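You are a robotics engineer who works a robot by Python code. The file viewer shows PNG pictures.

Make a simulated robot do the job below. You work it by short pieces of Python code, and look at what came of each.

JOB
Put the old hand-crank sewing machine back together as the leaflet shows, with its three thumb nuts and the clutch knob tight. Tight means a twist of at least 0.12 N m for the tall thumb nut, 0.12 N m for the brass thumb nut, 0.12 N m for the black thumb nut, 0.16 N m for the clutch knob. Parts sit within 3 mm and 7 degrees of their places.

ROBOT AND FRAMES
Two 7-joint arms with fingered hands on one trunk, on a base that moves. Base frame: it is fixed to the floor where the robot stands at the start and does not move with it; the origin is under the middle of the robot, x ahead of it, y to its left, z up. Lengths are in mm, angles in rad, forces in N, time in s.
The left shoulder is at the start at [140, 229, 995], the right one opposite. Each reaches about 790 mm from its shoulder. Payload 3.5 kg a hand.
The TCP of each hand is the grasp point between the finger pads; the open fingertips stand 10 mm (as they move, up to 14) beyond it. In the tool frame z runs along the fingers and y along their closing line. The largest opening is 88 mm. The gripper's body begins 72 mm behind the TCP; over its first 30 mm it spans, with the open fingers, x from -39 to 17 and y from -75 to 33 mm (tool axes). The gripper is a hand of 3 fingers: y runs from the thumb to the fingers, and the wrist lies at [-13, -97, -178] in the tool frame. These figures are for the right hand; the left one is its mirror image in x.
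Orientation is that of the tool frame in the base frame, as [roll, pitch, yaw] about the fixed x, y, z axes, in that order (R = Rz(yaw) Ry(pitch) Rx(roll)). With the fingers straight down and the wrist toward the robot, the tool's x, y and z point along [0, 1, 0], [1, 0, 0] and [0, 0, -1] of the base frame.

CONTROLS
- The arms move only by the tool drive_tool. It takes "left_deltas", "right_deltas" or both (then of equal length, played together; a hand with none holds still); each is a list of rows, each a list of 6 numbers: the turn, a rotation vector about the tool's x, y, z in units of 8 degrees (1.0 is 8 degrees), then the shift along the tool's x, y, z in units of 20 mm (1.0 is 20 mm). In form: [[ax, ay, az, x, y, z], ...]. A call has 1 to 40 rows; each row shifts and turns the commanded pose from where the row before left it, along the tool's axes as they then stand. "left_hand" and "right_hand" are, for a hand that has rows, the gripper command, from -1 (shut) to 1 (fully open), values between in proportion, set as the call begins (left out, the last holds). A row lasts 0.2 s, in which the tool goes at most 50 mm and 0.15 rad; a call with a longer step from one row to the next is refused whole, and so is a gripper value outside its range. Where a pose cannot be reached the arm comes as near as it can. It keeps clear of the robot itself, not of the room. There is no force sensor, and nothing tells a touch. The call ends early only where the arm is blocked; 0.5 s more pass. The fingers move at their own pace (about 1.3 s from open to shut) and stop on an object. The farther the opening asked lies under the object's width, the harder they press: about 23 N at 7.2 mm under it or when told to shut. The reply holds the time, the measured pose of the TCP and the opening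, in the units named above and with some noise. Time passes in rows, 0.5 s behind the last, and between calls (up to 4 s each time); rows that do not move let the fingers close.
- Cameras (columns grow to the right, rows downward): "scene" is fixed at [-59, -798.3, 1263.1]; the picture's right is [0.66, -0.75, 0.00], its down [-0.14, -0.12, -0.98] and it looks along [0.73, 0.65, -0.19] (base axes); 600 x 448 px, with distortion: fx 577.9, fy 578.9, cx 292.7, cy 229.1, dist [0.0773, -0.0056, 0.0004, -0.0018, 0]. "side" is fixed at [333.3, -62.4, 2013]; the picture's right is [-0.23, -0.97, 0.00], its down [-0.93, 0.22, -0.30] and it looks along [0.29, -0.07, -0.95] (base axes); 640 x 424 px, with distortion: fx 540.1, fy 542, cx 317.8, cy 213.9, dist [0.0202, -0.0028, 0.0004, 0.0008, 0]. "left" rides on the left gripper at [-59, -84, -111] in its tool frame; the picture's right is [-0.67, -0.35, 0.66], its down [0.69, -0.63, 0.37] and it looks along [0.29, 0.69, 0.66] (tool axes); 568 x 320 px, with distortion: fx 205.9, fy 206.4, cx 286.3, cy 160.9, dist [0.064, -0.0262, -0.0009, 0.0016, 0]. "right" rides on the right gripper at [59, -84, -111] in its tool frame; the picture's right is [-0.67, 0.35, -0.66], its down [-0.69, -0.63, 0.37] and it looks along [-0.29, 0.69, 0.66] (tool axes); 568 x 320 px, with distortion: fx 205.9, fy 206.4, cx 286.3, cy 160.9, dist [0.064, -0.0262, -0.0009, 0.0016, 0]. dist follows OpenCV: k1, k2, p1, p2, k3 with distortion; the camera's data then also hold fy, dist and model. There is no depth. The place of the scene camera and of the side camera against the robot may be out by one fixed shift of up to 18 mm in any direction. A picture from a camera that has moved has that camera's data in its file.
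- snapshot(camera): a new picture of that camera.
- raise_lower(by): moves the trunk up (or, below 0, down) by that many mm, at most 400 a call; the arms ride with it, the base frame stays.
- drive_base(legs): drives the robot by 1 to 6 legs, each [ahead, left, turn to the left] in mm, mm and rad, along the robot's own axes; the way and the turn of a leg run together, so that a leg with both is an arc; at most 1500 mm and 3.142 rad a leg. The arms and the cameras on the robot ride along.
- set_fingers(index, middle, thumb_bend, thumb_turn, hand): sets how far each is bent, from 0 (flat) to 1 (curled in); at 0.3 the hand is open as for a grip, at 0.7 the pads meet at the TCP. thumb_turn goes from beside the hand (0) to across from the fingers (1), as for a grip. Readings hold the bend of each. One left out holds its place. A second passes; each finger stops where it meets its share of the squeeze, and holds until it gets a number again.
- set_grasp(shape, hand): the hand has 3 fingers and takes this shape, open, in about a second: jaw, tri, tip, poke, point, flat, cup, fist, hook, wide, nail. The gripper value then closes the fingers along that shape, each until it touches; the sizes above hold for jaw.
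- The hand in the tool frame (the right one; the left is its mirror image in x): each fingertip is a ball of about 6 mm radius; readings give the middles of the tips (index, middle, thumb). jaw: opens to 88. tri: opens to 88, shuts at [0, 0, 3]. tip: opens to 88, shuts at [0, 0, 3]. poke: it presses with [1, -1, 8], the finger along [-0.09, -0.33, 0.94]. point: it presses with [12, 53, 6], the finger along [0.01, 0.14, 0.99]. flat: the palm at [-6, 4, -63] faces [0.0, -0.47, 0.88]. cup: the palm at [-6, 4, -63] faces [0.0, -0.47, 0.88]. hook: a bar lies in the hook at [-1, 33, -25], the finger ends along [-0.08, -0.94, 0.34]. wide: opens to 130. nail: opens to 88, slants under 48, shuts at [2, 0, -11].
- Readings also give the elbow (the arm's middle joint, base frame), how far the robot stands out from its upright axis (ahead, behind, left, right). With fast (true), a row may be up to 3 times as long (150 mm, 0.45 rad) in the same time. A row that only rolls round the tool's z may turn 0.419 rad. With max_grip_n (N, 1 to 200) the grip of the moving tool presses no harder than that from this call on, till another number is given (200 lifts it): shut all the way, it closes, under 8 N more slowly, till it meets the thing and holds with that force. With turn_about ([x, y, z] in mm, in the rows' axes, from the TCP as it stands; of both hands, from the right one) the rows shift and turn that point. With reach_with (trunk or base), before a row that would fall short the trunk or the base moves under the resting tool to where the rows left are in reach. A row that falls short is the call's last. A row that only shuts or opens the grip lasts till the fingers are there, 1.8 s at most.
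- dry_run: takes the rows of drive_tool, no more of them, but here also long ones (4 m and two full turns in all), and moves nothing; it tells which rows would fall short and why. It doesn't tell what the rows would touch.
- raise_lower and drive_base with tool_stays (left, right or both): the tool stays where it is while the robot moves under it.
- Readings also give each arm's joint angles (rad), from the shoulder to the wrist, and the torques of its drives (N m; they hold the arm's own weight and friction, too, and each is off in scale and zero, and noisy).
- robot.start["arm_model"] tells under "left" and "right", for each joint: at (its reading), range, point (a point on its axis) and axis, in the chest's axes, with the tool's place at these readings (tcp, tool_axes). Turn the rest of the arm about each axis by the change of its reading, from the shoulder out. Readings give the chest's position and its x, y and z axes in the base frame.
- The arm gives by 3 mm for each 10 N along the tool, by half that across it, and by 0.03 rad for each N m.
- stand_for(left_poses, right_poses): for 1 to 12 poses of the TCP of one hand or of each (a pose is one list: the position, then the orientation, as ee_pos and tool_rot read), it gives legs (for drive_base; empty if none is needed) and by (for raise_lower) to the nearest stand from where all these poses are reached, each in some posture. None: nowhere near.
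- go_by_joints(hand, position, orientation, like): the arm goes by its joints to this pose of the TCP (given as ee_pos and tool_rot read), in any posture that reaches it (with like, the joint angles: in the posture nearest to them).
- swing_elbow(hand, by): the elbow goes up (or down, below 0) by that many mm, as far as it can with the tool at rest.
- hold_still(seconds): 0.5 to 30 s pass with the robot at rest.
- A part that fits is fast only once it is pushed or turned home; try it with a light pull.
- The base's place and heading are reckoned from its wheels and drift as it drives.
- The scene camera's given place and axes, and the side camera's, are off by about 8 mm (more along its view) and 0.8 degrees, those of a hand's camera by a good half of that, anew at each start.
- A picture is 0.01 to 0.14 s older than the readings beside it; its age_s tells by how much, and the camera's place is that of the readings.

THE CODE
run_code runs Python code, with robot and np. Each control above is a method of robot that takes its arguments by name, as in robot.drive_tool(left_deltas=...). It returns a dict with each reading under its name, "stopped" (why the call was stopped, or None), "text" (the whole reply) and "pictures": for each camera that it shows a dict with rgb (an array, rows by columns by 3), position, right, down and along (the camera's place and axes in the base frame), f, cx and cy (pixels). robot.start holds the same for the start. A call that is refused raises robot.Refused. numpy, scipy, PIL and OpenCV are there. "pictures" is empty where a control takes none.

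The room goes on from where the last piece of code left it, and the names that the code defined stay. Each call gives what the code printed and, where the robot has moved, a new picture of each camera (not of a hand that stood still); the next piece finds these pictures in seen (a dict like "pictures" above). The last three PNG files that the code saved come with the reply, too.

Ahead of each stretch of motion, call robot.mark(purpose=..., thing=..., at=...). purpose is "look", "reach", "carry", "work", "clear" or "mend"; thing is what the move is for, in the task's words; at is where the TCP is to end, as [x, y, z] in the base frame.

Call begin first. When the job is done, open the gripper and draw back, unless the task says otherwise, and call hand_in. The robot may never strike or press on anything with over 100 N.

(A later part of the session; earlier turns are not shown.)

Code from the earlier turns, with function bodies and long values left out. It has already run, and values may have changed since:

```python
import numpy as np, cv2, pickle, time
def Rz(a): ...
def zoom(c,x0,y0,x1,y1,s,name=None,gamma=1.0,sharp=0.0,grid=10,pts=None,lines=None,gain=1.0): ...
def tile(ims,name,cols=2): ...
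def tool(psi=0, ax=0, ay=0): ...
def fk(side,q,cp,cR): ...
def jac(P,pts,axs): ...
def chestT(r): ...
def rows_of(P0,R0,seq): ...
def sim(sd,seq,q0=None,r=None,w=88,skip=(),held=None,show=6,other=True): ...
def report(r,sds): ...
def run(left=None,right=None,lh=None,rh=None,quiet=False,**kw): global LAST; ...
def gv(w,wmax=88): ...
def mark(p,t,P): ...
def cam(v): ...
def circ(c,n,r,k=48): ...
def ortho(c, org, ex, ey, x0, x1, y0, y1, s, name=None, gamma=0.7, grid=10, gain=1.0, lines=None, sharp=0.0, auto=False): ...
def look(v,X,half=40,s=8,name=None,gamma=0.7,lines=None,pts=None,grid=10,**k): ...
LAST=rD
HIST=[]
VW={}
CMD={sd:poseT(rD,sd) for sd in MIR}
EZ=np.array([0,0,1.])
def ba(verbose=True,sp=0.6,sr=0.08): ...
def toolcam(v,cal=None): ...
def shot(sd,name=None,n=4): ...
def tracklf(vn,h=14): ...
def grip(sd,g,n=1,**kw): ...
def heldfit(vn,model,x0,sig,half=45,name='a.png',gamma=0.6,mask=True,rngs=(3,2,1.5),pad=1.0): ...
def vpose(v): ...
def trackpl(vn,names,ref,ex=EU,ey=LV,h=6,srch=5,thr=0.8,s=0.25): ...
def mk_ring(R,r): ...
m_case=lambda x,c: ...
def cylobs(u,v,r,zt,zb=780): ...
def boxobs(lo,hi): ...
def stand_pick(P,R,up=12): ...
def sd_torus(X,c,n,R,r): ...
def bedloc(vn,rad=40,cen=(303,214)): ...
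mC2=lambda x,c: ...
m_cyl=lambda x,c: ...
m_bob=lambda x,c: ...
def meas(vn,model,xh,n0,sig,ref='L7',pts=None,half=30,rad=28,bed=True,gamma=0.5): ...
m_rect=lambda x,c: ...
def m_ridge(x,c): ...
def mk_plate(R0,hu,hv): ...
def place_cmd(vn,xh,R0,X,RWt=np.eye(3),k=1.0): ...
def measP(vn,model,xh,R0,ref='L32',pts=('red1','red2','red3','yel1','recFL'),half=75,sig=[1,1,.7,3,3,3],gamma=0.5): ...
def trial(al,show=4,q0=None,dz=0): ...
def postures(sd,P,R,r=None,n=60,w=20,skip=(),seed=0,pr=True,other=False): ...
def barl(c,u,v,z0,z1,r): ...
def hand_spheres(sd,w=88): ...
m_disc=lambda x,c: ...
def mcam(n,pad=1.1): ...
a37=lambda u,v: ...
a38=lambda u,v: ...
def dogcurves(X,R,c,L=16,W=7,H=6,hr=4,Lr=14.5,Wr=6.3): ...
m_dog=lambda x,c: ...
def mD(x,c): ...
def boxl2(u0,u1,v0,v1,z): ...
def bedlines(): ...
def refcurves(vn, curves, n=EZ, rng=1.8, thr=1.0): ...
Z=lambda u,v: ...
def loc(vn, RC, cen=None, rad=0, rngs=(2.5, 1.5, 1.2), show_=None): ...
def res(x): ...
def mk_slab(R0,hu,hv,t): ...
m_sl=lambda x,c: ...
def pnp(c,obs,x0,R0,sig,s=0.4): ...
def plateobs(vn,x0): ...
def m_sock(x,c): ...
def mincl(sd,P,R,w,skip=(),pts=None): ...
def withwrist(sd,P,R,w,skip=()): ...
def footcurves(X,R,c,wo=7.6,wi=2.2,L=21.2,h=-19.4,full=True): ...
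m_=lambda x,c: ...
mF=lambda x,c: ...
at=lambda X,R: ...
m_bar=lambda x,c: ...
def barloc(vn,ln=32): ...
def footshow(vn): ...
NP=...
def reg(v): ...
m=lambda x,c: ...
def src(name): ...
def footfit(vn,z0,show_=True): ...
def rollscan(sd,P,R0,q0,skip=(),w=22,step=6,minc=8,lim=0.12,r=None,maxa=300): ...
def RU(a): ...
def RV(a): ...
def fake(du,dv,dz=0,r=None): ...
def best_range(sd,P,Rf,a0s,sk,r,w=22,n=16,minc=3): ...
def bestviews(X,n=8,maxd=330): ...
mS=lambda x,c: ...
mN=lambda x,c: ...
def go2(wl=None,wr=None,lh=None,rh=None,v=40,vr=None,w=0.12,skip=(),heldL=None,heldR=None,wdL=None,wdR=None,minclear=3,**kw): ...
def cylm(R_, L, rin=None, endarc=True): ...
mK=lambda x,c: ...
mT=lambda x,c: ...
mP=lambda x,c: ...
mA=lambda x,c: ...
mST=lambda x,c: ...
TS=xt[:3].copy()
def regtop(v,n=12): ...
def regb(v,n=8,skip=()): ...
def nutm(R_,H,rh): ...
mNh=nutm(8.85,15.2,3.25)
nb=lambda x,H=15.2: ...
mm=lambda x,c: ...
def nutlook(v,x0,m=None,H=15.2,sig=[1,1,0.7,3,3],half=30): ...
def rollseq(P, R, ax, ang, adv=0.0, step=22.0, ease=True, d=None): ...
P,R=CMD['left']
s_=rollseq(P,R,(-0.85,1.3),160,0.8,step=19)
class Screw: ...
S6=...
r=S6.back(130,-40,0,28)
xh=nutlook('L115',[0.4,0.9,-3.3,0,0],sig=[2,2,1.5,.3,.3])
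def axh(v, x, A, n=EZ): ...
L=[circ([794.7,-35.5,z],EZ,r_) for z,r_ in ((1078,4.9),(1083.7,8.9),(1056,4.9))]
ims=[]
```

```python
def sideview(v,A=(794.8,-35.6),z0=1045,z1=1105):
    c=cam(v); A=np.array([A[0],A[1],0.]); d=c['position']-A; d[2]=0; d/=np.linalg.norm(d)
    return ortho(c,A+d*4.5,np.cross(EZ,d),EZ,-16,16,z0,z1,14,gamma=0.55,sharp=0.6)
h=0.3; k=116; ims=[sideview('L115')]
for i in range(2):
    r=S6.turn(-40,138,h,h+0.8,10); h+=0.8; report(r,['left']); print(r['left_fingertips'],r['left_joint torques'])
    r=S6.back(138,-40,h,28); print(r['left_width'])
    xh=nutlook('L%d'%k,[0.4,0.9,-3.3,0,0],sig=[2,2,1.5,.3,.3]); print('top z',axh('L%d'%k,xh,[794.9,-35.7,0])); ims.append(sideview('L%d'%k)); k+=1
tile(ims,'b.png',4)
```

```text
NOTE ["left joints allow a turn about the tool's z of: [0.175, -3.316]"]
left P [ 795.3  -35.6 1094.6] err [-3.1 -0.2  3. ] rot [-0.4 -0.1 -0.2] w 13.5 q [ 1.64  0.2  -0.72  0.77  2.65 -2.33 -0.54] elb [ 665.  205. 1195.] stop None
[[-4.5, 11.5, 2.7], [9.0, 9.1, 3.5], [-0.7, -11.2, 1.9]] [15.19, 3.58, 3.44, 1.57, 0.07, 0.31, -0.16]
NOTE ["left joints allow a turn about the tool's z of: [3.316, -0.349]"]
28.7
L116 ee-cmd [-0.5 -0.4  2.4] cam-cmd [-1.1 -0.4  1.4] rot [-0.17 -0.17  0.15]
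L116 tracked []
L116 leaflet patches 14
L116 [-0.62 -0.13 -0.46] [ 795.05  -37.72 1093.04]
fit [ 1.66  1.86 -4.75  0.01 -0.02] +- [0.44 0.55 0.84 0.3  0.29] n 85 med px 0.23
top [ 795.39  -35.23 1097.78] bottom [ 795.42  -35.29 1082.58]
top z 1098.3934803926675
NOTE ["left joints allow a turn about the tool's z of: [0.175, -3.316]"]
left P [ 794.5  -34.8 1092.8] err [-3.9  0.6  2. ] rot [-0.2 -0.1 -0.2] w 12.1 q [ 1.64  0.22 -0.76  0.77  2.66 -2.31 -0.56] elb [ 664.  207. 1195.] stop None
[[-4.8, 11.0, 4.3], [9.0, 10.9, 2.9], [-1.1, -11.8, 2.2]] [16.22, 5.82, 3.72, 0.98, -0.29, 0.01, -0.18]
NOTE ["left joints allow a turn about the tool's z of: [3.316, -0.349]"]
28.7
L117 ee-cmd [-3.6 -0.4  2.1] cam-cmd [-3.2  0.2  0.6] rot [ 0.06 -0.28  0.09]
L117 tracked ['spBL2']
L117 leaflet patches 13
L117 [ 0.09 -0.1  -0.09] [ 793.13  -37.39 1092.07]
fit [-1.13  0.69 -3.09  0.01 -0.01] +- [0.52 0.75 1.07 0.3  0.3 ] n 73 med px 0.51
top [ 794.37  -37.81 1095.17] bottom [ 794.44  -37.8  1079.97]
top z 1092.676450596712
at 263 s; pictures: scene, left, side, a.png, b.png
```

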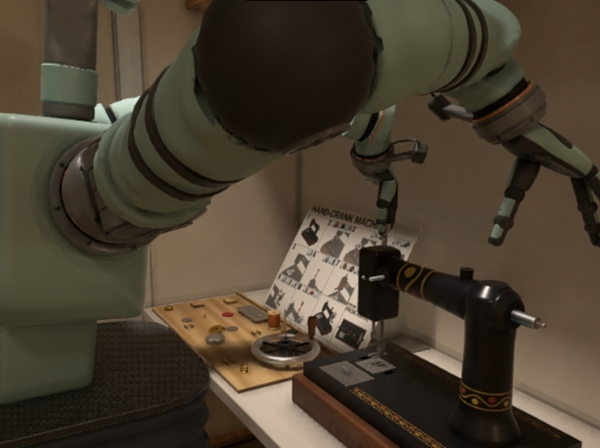

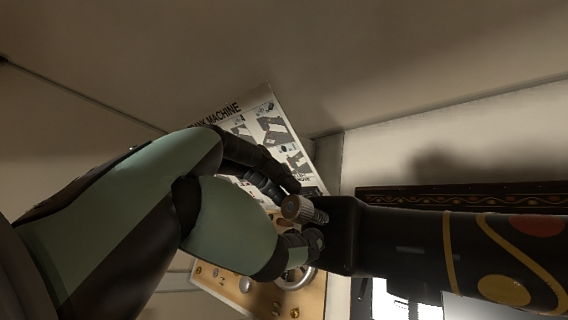

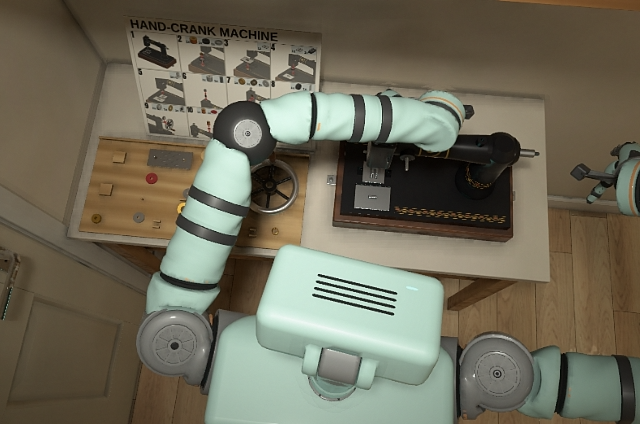

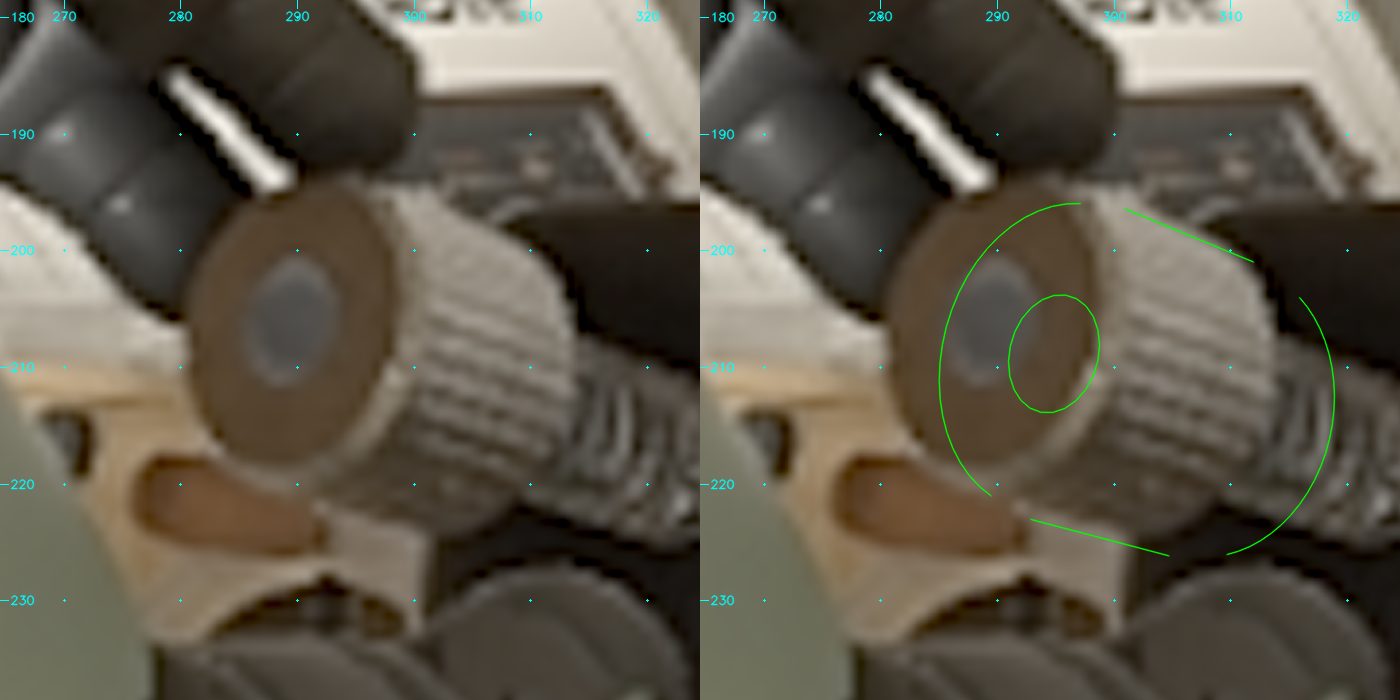

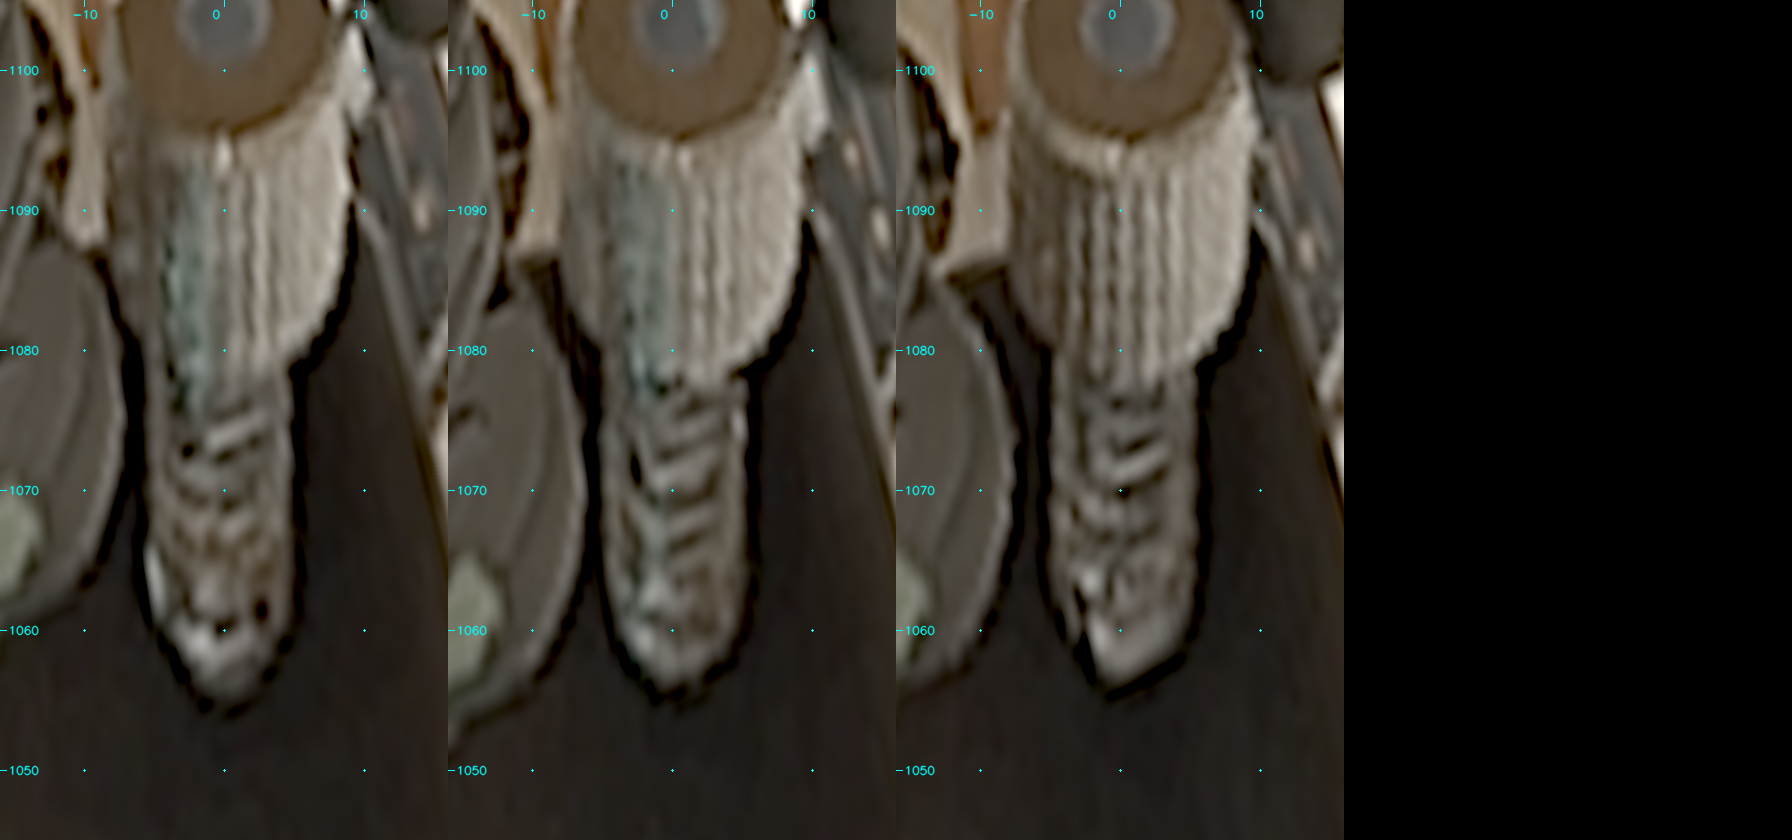

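```python
shot('scene','C17',32)
X=[794.7,-35.5,1085]
tile([look('C16',X,13,26,gamma=0.9,sharp=0.3,gain=1.6),look('C17',X,13,26,gamma=0.9,sharp=0.3,gain=1.6)],'a.png',2)
for v in ('C10','C16','C17'):
    g=VW[v]['f32'].mean(2); g=g/g[236:242,392:398].mean()*100
    print(v); print(g[226:238,385:392].round().astype(int))
```

```text
C10
[[ 28  44  61  63  62  63  62]
 [ 21  27  41  56  66  66  65]
 [ 58  40  43  57  68  69  68]
 [101  59  67  72  73  73  73]
 [111  51  69  77  76  77  77]
 [108  42  65  79  81  82  81]
 [108  55  78  85  85  85  85]
 [105  66  86  90  89  90  90]
 [ 82  68  87  91  92  93  94]
 [ 65  73  85  88  90  91  94]
 [ 65  84  98  98  95  93  95]
 [ 67  90 104 105 105 105 105]]
C16
[[ 48  43  49  53  58  43  19]
 [ 47  41  48  52  57  43  26]
 [ 42  38  49  55  59  54  50]
 [ 30  37  51  56  61  72  80]
 [ 25  37  50  56  61  76  86]
 [ 31  42  51  58  65  80  87]
 [ 38  52  63  70  79  88  90]
 [ 48  67  86  90  91  93  92]
 [ 53  52  80  93  95  94  94]
 [ 41  42  72  89  91  91  93]
 [ 41  46  79  97  95  92  94]
 [ 44  52  85 104 105 104 105]]
C17
[[ 42  42  52  56  60  45  20]
 [ 45  43  53  56  60  42  18]
 [ 45  42  52  55  59  41  24]
 [ 42  40  51  55  59  43  42]
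 [ 33  37  52  58  59  52  60]
 [ 26  42  55  59  64  74  80]
 [ 28  49  59  62  71  83  85]
 [ 44  61  75  82  87  90  88]
 [ 52  51  78  92  94  93  91]
 [ 36  42  72  89  92  90  91]
 [ 36  44  78  97  95  91  93]
 [ 40  52  85 103 105 104 105]]
at 263 s; pictures: a.png
```

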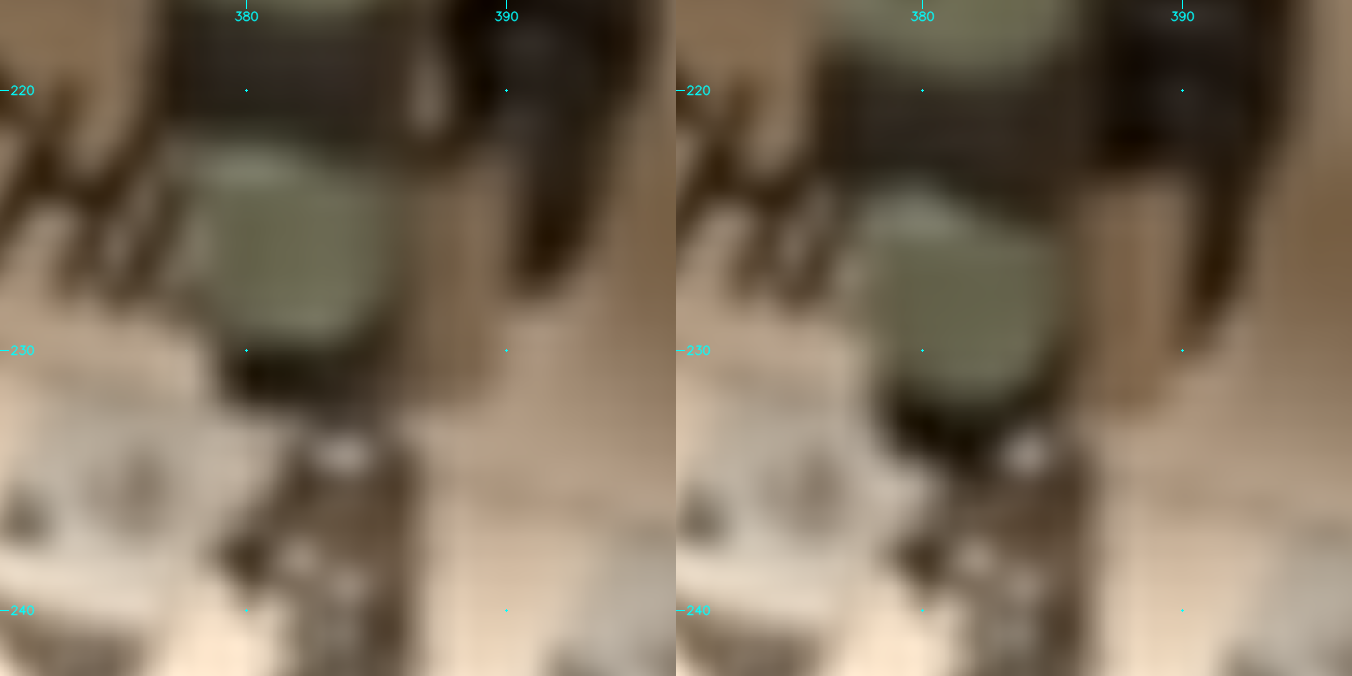

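```python
def edge6(v):
    g=VW[v]['f32'].mean(2); g=g/g[236:242,392:398].mean()*100; p=g[229:238,387:389].mean(1); i=np.argmax(p[2:]>72)+2
    return 229+i-1+(72-p[i-1])/(p[i]-p[i-1])
print(edge6('C16'),edge6('C17'))
kc=18
def strokes6(n,f=10,feed=0.45):
    global h,k,kc
    for i in range(n):
        t0=LAST['clock']
        r=S6.turn(-40,138,h,h+feed,f,wait=3); h+=feed; print('end',r['left_width'],r['left_fingertips'],r['clock']-t0); shot('left','E%d'%k,4)
        r=S6.back(138,-40,h,26); shot('scene','C%d'%kc,24); shot('left','L%d'%k,4); print('edge %.2f'%edge6('C%d'%kc),r['left_width'],r['clock']-t0); k+=1; kc+=1
_run0=run
import builtins
h=1.2; P,R=CMD['left']; strokes6(3)
tile([zoom(toolcam(v),270,180,330,245,8,gamma=0.6) for v in ['L114']+['E%d'%i for i in range(k-3,k)]],'a.png',4)
```

```text
232.24945935606956 232.63329011201859
NOTE ["left joints allow a turn about the tool's z of: [0.175, -3.316]"]
end 11.9 [[-5.0, 11.8, 3.1], [9.5, 10.8, 2.9], [-3.1, -11.4, 1.7]] 3.6999999999999886
E118 ee-cmd [-2.5  0.1  3.4] cam-cmd [-2.8  1.6  0.8] rot [-0.78  0.23  0.12]
NOTE ["left joints allow a turn about the tool's z of: [3.316, -0.349]"]
L118 ee-cmd [-3.2 -1.7  2.7] cam-cmd [-3.8 -0.6  2.1] rot [ 0.07 -0.16  0.22]
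edge 233.07 25.8 7.199999999999989
NOTE ["left joints allow a turn about the tool's z of: [0.175, -3.316]"]
end 12.8 [[-5.3, 13.5, 3.0], [9.9, 11.1, 1.9], [-1.2, -10.4, 1.7]] 3.900000000000034
E119 ee-cmd [-1.8  1.2  1.8] cam-cmd [-1.7  2.9  1.9] rot [-0.16 -0.28  0.02]
NOTE ["left joints allow a turn about the tool's z of: [3.316, -0.349]"]
L119 ee-cmd [-3.3 -0.7  1.4] cam-cmd [-3.9  0.5 -0.4] rot [-0.07 -0.08  0.19]
edge 232.81 25.9 7.600000000000023
NOTE ["left joints allow a turn about the tool's z of: [0.175, -3.316]"]
end 12.1 [[-5.3, 13.4, 3.6], [9.5, 10.4, 3.8], [-1.4, -11.5, 1.9]] 3.8000000000000114
E120 ee-cmd [-3.3  1.   1.3] cam-cmd [-2.3  1.5  0.8] rot [-0.32 -0.23 -0.09]
NOTE ["left joints allow a turn about the tool's z of: [3.316, -0.349]"]
L120 ee-cmd [-2.8 -0.4  1.5] cam-cmd [-3.3 -0.9  0.3] rot [-0.13 -0.26  0.34]
edge 234.30 25.1 7.300000000000011
at 285 s; pictures: scene, left, side, a.png
```

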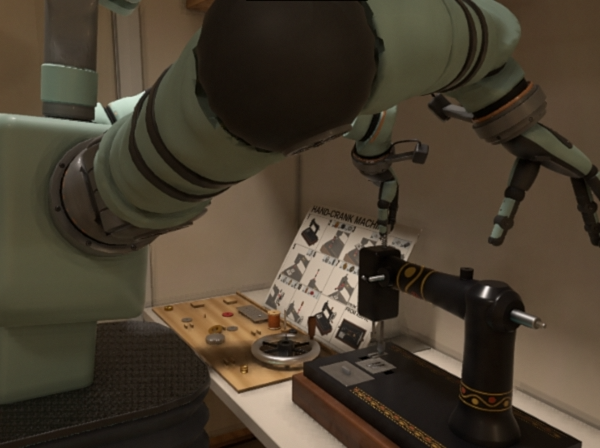

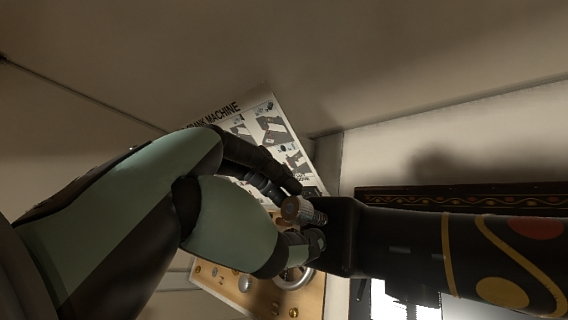

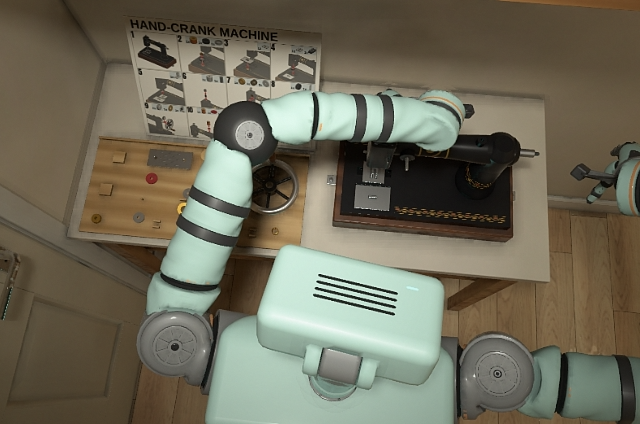

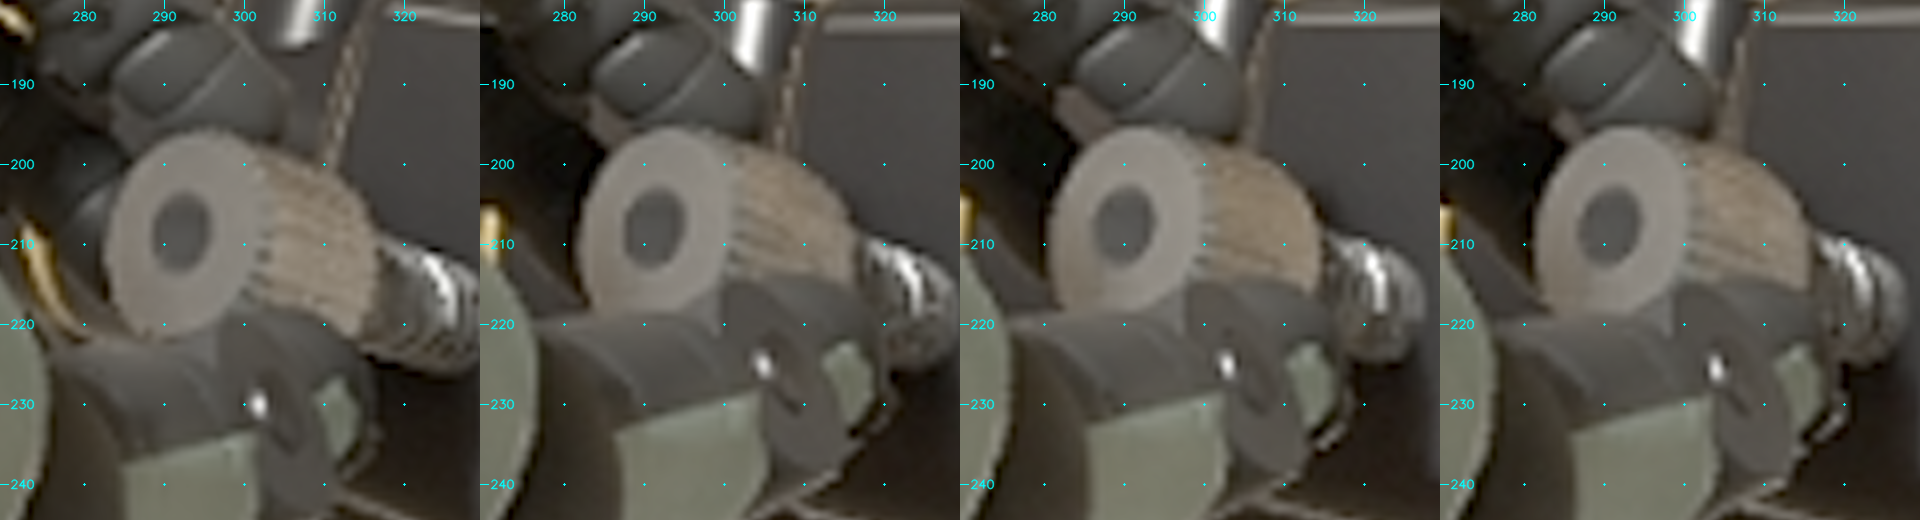

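```python
X=[794.7,-35.5,1085]
tile([look(v,X,13,14,gamma=0.9,sharp=0.3,gain=1.6) for v in ('C16','C17','C18','C19','C20')],'a.png',5)
for v in ('L118','L119','L120'): tracklf(v)
for v in ('E118','E119','E120'): trackpl(v,list(NP)+['red1','yel1','red2','red3'],'L72',h=5,thr=0.8)
ba(False)
tile([sideview(v)[:,30:-30] for v in ('L115','L117','L118','L119','L120')],'b.png',5)
tile([sideview(v) for v in ('L114','E118','E119','E120')],'c.png',4)
```

```text
L118 leaflet patches 15
L119 leaflet patches 13
L120 leaflet patches 13
E118 tracked ['spBL2', 'spFR', 'npFL2', 'slFL2']
E119 tracked ['spBL2', 'spFR', 'npFL2', 'slFL2']
E120 tracked ['spBL2', 'spFR', 'npFR2', 'npFL2', 'slFL2']
at 285 s; pictures: a.png, b.png, c.png
```

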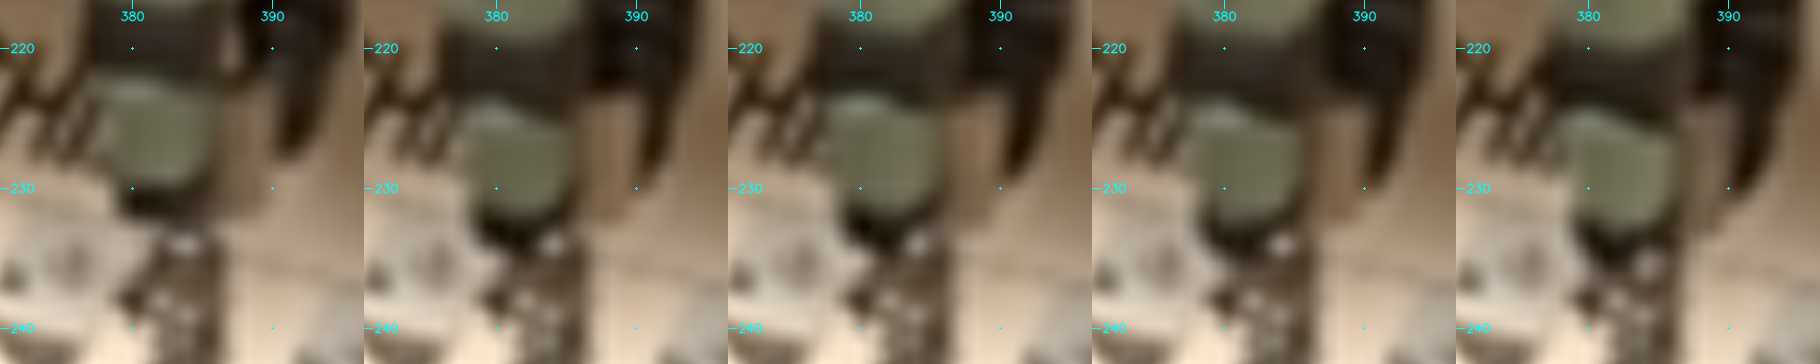

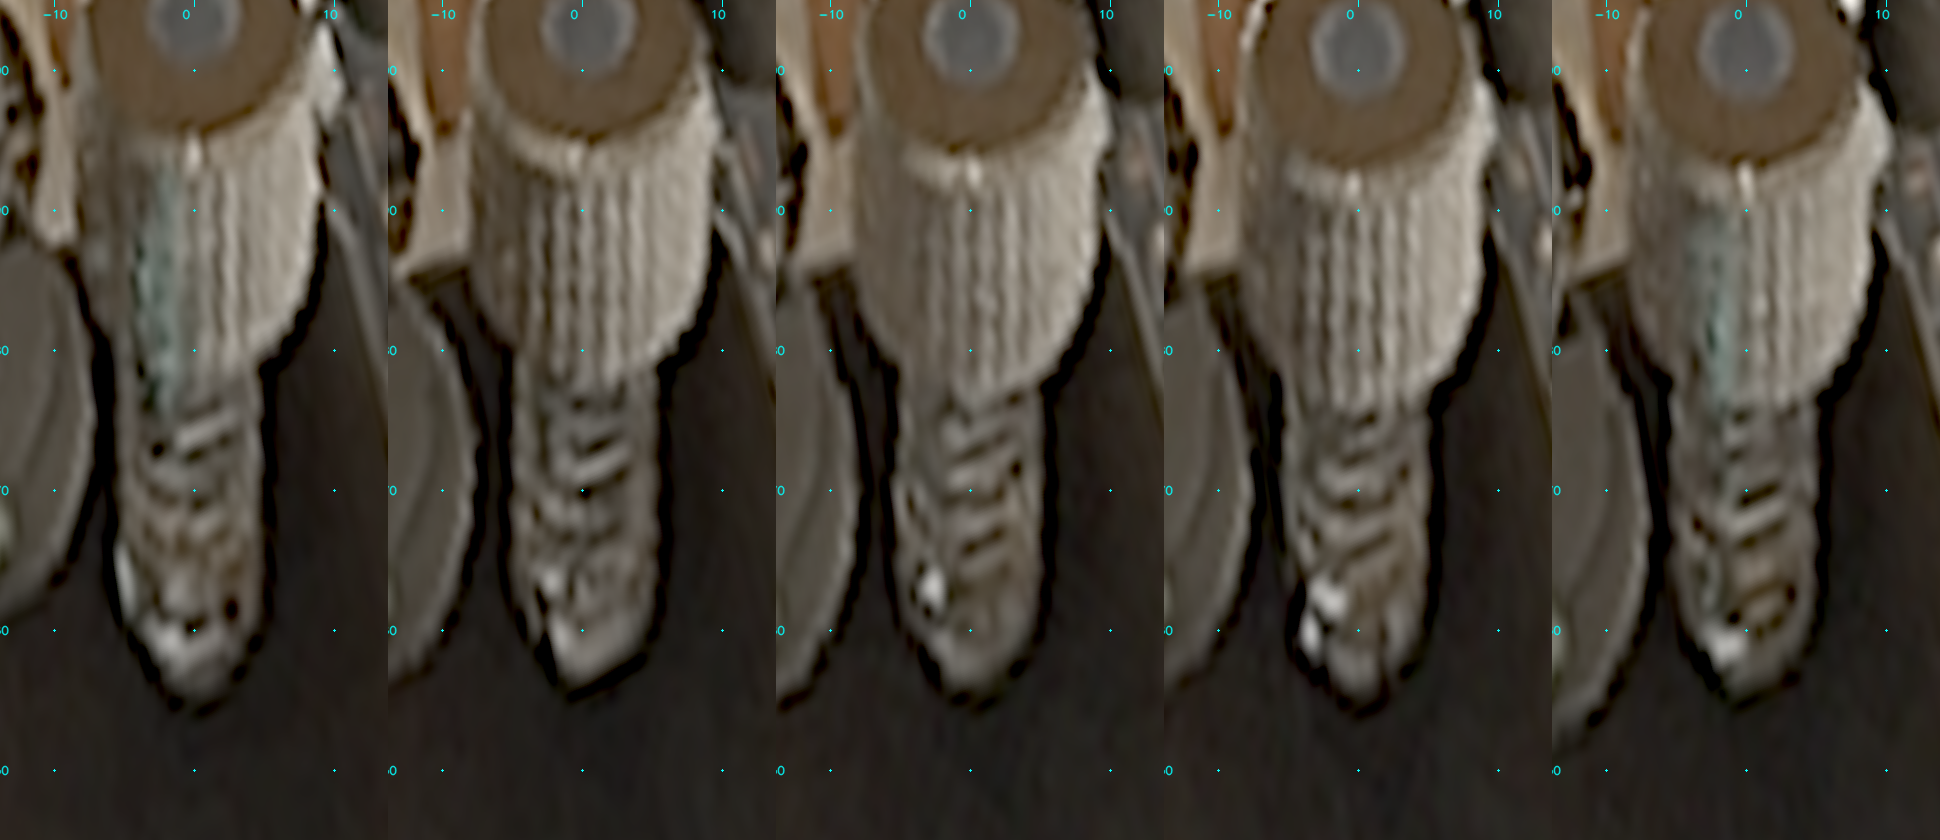

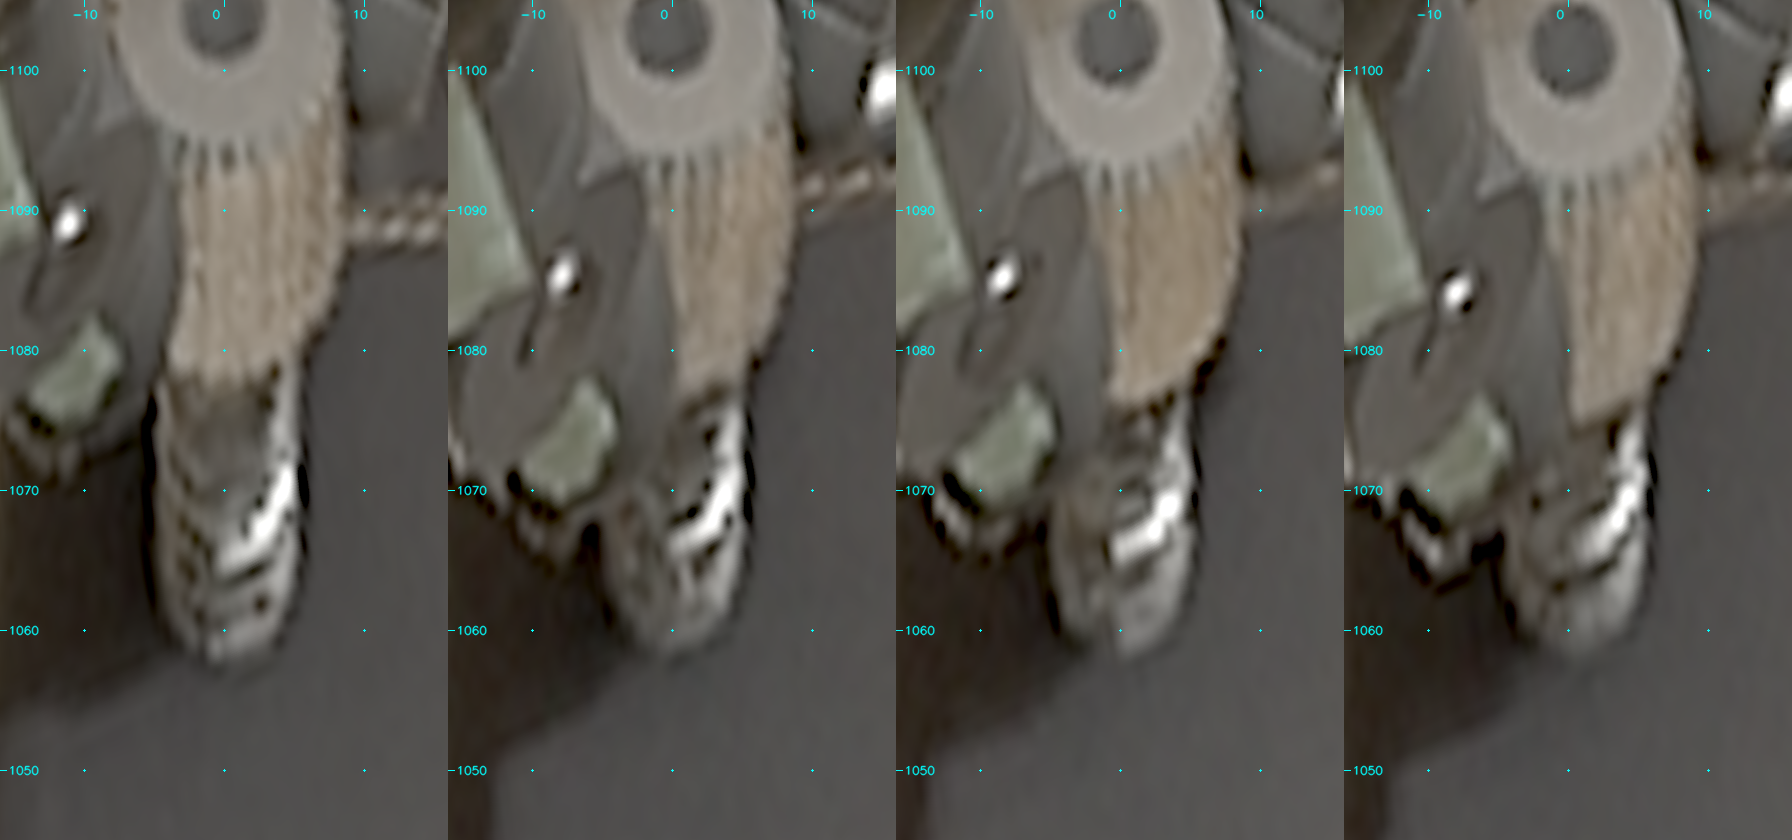

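```python
s=robot.snapshot(camera='side'); print(s.keys(), s['text'][:600])
d=robot.dry_run(left_deltas=[[0]*6]); print(d.keys()); print(d['text'][:500])
E=[h_ for h_ in HIST[-14:] if h_['left_width']<20]
for h_ in HIST[-12:]: print(h_['clock'],h_['left_width'],h_['left_joint torques'],h_['right_joint torques'])
cp,cR=chestT(E[-1]); p,A,pts,axs=fk('left',E[-1]['left_joint angles'],cp,cR); print(jac(p,pts,axs).round(2))
```

```text
dict_keys(['stopped', 'text', 'taken', 'pictures']) taken
dict_keys(['stopped', 'text', 'every row is in reach', 'left fingertips at the last pose, as now bent (base frame)', 'pictures'])
every row is in reach
left fingertips at the last pose, as now bent (base frame): [[757.0, -291.0, 1088.0], [752.0, -278.0, 1088.0], [719.0, -300.0, 1089.0]]
244.2 12.2 [14.14, 4.32, 3.17, 1.48, 0.14, -0.27, 0.09] [5.5, -0.36, 6.12, -2.41, -0.33, -0.17, -0.2]
247.7 28.3 [12.6, 6.93, 5.21, -2.01, -0.35, -0.28, -0.07] [5.67, 0.4, 5.8, -2.29, -0.37, -0.14, -0.07]
251.6 13.5 [15.19, 3.58, 3.44, 1.57, 0.07, 0.31, -0.16] [5.09, 0.02, 6.03, -2.55, -0.3, -0.19, -0.2]
255.1 28.7 [12.56, 6.92, 5.21, -2.01, -0.38, -0.34, -0.05] [6.0, 0.32, 6.3, -2.29, -0.31, -0.06, -0.14]
258.6 12.1 [16.22, 5.82, 3.72, 0.98, -0.29, 0.01, -0.18] [5.8, 0.04, 6.07, -2.16, -0.36, -0.1, -0.12]
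262.7 28.7 [12.29, 6.5, 4.62, -2.01, -0.34, -0.24, -0.05] [5.69, -0.04, 6.4, -2.39, -0.42, -0.1, -0.15]
266.4 11.9 [16.2, 2.39, 3.81, 2.31, 0.67, 0.88, -0.14] [5.06, 0.09, 6.03, -2.49, -0.32, -0.11, -0.09]
269.9 25.8 [13.28, 7.14, 4.96, -2.25, -0.27, -0.33, -0.05] [5.68, 0.13, 6.35, -2.59, -0.35, -0.06, -0.18]
273.8 12.8 [14.95, 3.63, 4.03, 2.2, 0.49, 0.72, -0.11] [5.57, 0.54, 5.94, -2.23, -0.29, -0.17, -0.18]
277.5 25.9 [13.45, 6.12, 4.69, -2.65, -0.24, -0.33, -0.1] [5.12, 0.81, 5.91, -2.71, -0.26, -0.16, -0.22]
281.3 12.1 [15.15, 3.07, 3.18, 1.69, 0.31, 0.28, -0.04] [5.76, 0.39, 6.12, -2.18, -0.33, -0.12, -0.16]
284.8 25.1 [12.85, 6.64, 4.93, -2.42, -0.38, -0.26, -0.04] [5.92, -0.13, 6.31, -2.22, -0.32, -0.12, -0.13]
[[  10.41  318.77    0.14 -170.   -142.1   -48.24  -27.47]
 [-136.38  405.24  -87.08 -122.39  -92.   -151.44   15.4 ]
 [ 438.68  124.16  252.57   76.47   92.47   69.41    7.38]
 [  -0.05    0.     -0.99   -0.08   -0.65   -0.55    0.44]
 [  -0.95   -0.3     0.11   -0.44    0.71    0.49    0.41]
 [  -0.3     0.96    0.04   -0.89   -0.29    0.68    0.8 ]]
at 285 s; pictures: scene, side
```

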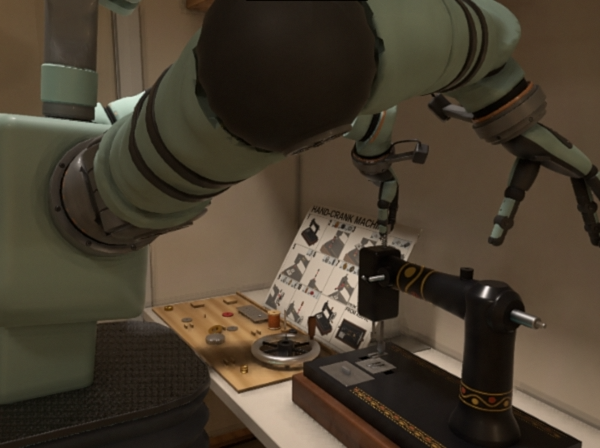

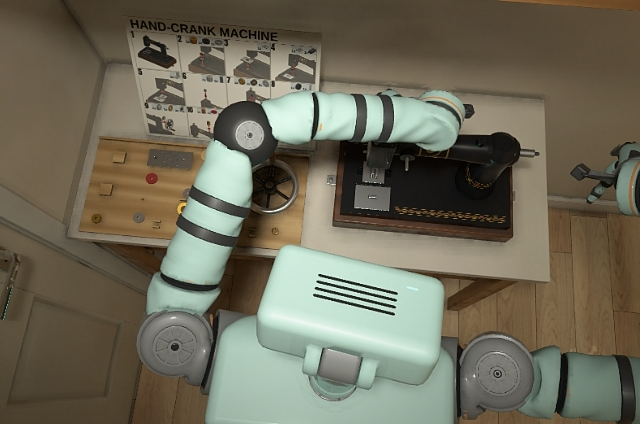

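```python
def wrench6(tau0,r1,sd,pt=(0,0,3)):
    cp,cR=chestT(r1); p,A,pts,axs=fk(sd,r1[sd+'_joint angles'],cp,cR); J=jac(p+A@np.array(pt,float),pts,axs).copy(); J[:3]/=1000
    d=np.array(r1[sd+'_joint torques'])-np.array(tau0); W=1/np.array([.4,.4,.25,.2,.07,.06,.05])
    B=np.c_[J[:3].T,J[3:].T@A]; pri=np.diag([.02,.02,.02,10,10,1])
    return -np.linalg.lstsq(np.vstack([B*W[:,None],pri]),np.r_[d*W,np.zeros(6)],rcond=None)[0]
E=[h_ for h_ in HIST[-10:] if h_['left_width']<20]; tau6=np.mean([h_['left_joint torques'] for h_ in E],0)
for h_ in E: print(wrench6(tau6,h_,'left'))
S6.bias=lambda a:np.array([np.interp(a,[-40,40,140],[-3.0,-2.4,-2.6]),np.interp(a,[-40,40,140],[-0.3,0.3,1.1]),1.6])
def stroke_end(S,a0,a1,f,feed=0.5,tau=None,wait=3):
    global h,k
    r=S.turn(a0,a1,h,h+feed,f,wait=wait); h+=feed; shot(S.sd,'E%d'%k,4); k+=1
    print('end',r[S.sd+'_width'],r[S.sd+'_fingertips'],wrench6(tau,r,S.sd) if tau is not None else r[S.sd+'_joint torques']); return r
r=stroke_end(S6,-40,138,200,0.5,tau6)
trackpl('E121',list(NP),'L72',h=5,thr=0.8); ba(False)
tile([sideview(v) for v in ('E119','E120','E121')],'a.png',4)
```

```text
[-0.59  0.06  1.   -0.01  0.01 -0.02]
[-3.45 -2.25 -1.62  0.    0.01 -0.02]
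[ 1.16  2.46 -0.43 -0.02  0.   -0.02]
[ 0.87  0.82 -0.09  0.06 -0.05  0.06]
[ 1.86 -0.98  1.17 -0.01  0.03  0.01]
NOTE ["left joints allow a turn about the tool's z of: [0.175, -3.316]"]
E121 ee-cmd [-8.9 -2.4  1.5] cam-cmd [-7.4 -2.   1.7] rot [-0.47 -0.04  0.12]
end 0.7 [[-5.4, 4.1, 2.2], [7.9, 3.7, 3.0], [-11.2, 2.7, -1.4]] [-13.86  -5.16  -3.06   0.07   0.02   0.06]
E121 tracked ['spBR', 'spBL2', 'spFR', 'npFR2', 'npFL2', 'slFL2']
at 288 s; pictures: scene, left, side, a.png
```

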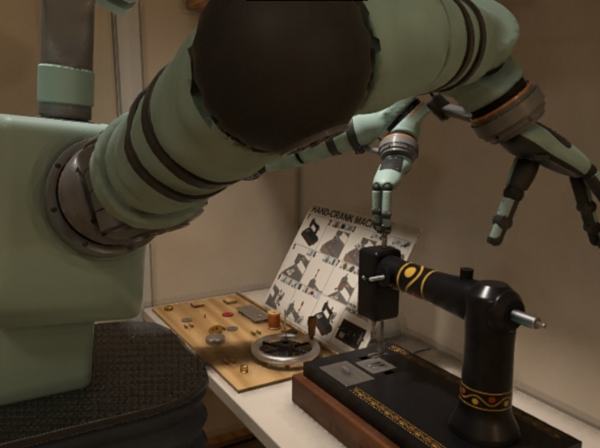

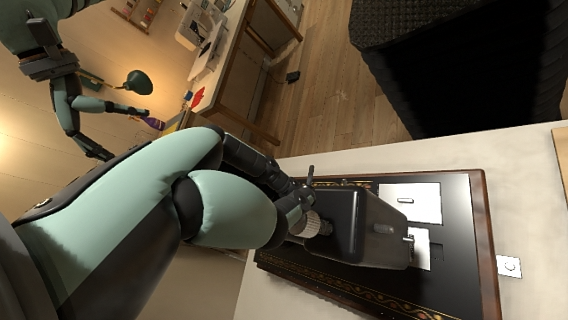

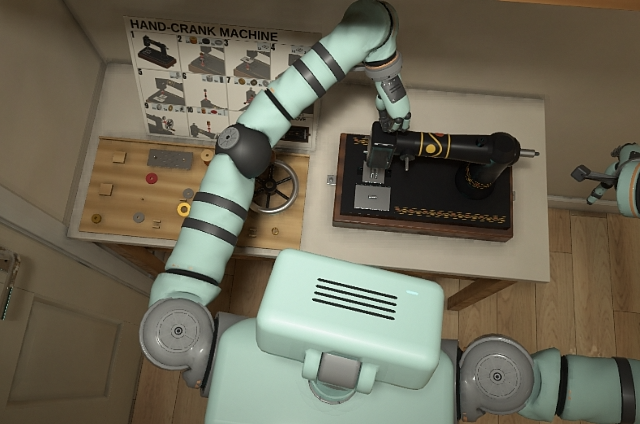

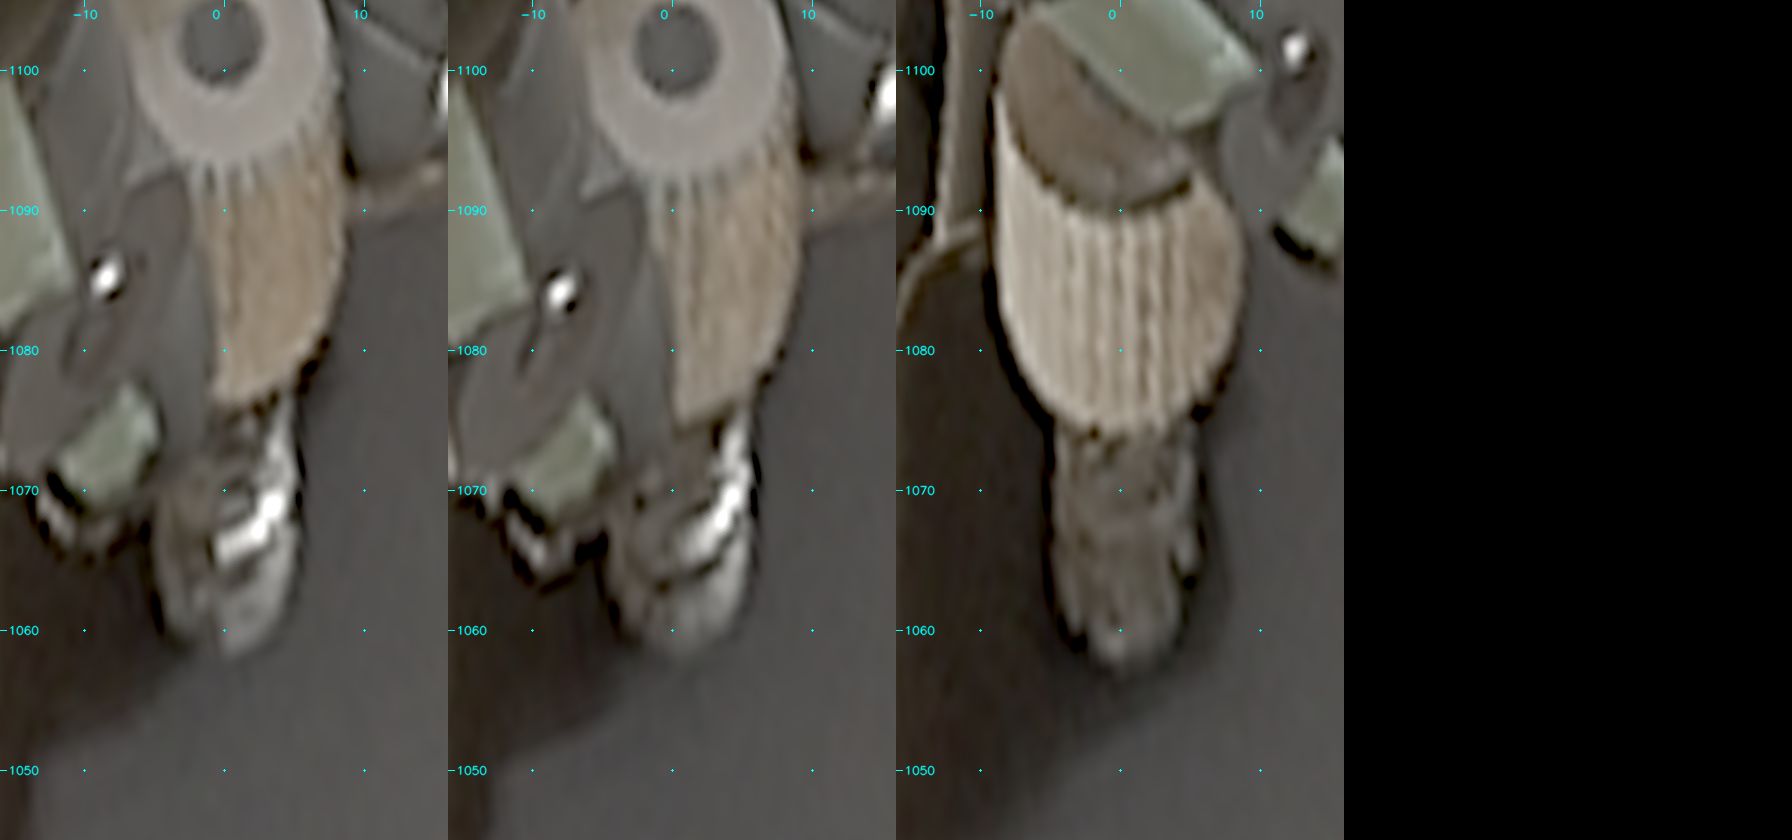

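```python
r=grip('left',gv(28),1,max_grip_n=200); print(wrench6(tau6,r,'left'))
r=run(left=S6.seq(138,50,h,h-0.3),quiet=True); h-=0.3; report(r,['left'])
shot('left','L122',8); trackpl('L122',list(NP),'L72',h=5,thr=0.8); ba(False)
P,R=vpose('L122'); xh=heldfit('L122',mNh,np.r_[R.T@([794.8,-35.6,1095.2]-P),0,0],[1.5,1.5,0.4,.3,.3],half=30,pad=0.7,rngs=(4,2,1.5)); print(P+R@xh[:3])
```

```text
NOTE ["left joints allow a turn about the tool's z of: [0.175, -3.316]"]
left P [ 794.7  -36.5 1092.2] err [-3.2 -0.5  1.8] rot [-0.3 -0.2  0.1] w 28.3 q [ 1.65  0.23 -0.8   0.79  2.67 -2.26 -0.58] elb [ 663.  211. 1202.] stop None
tips [[-5.2, 20.4, 3.0], [9.2, 20.6, 2.9], [1.6, -21.4, 2.6]] [0.57, 0.57, 0.57, 1.0]
[ 1.4  -3.44 -1.95  0.07 -0.    0.06]
NOTE ["left joints allow a turn about the tool's z of: [1.745, -1.92]"]
left P [ 793.3  -36.7 1091.3] err [-3.2 -1.   0.6] rot [ 0.2 -0.2  0. ] w 28.3 q [ 1.58  0.59 -1.03  1.67  1.68 -1.48  0.99] elb [ 668.  316. 1210.] stop None
L122 ee-cmd [-3.2 -1.   0.6] cam-cmd [-2.  -0.5  0.3] rot [ 0.27 -0.13  0.  ]
L122 tracked ['spBR', 'spBL2', 'spFR', 'npFR2', 'npFL2', 'slFL2']
fit [ 2.3   0.63 -4.13  0.05  0.  ] +- [0.23 0.28 0.36 0.3  0.29] n 90 med px 0.18
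[ 795.34  -35.63 1095.33]
at 293 s; pictures: scene, left, side, a.png
```

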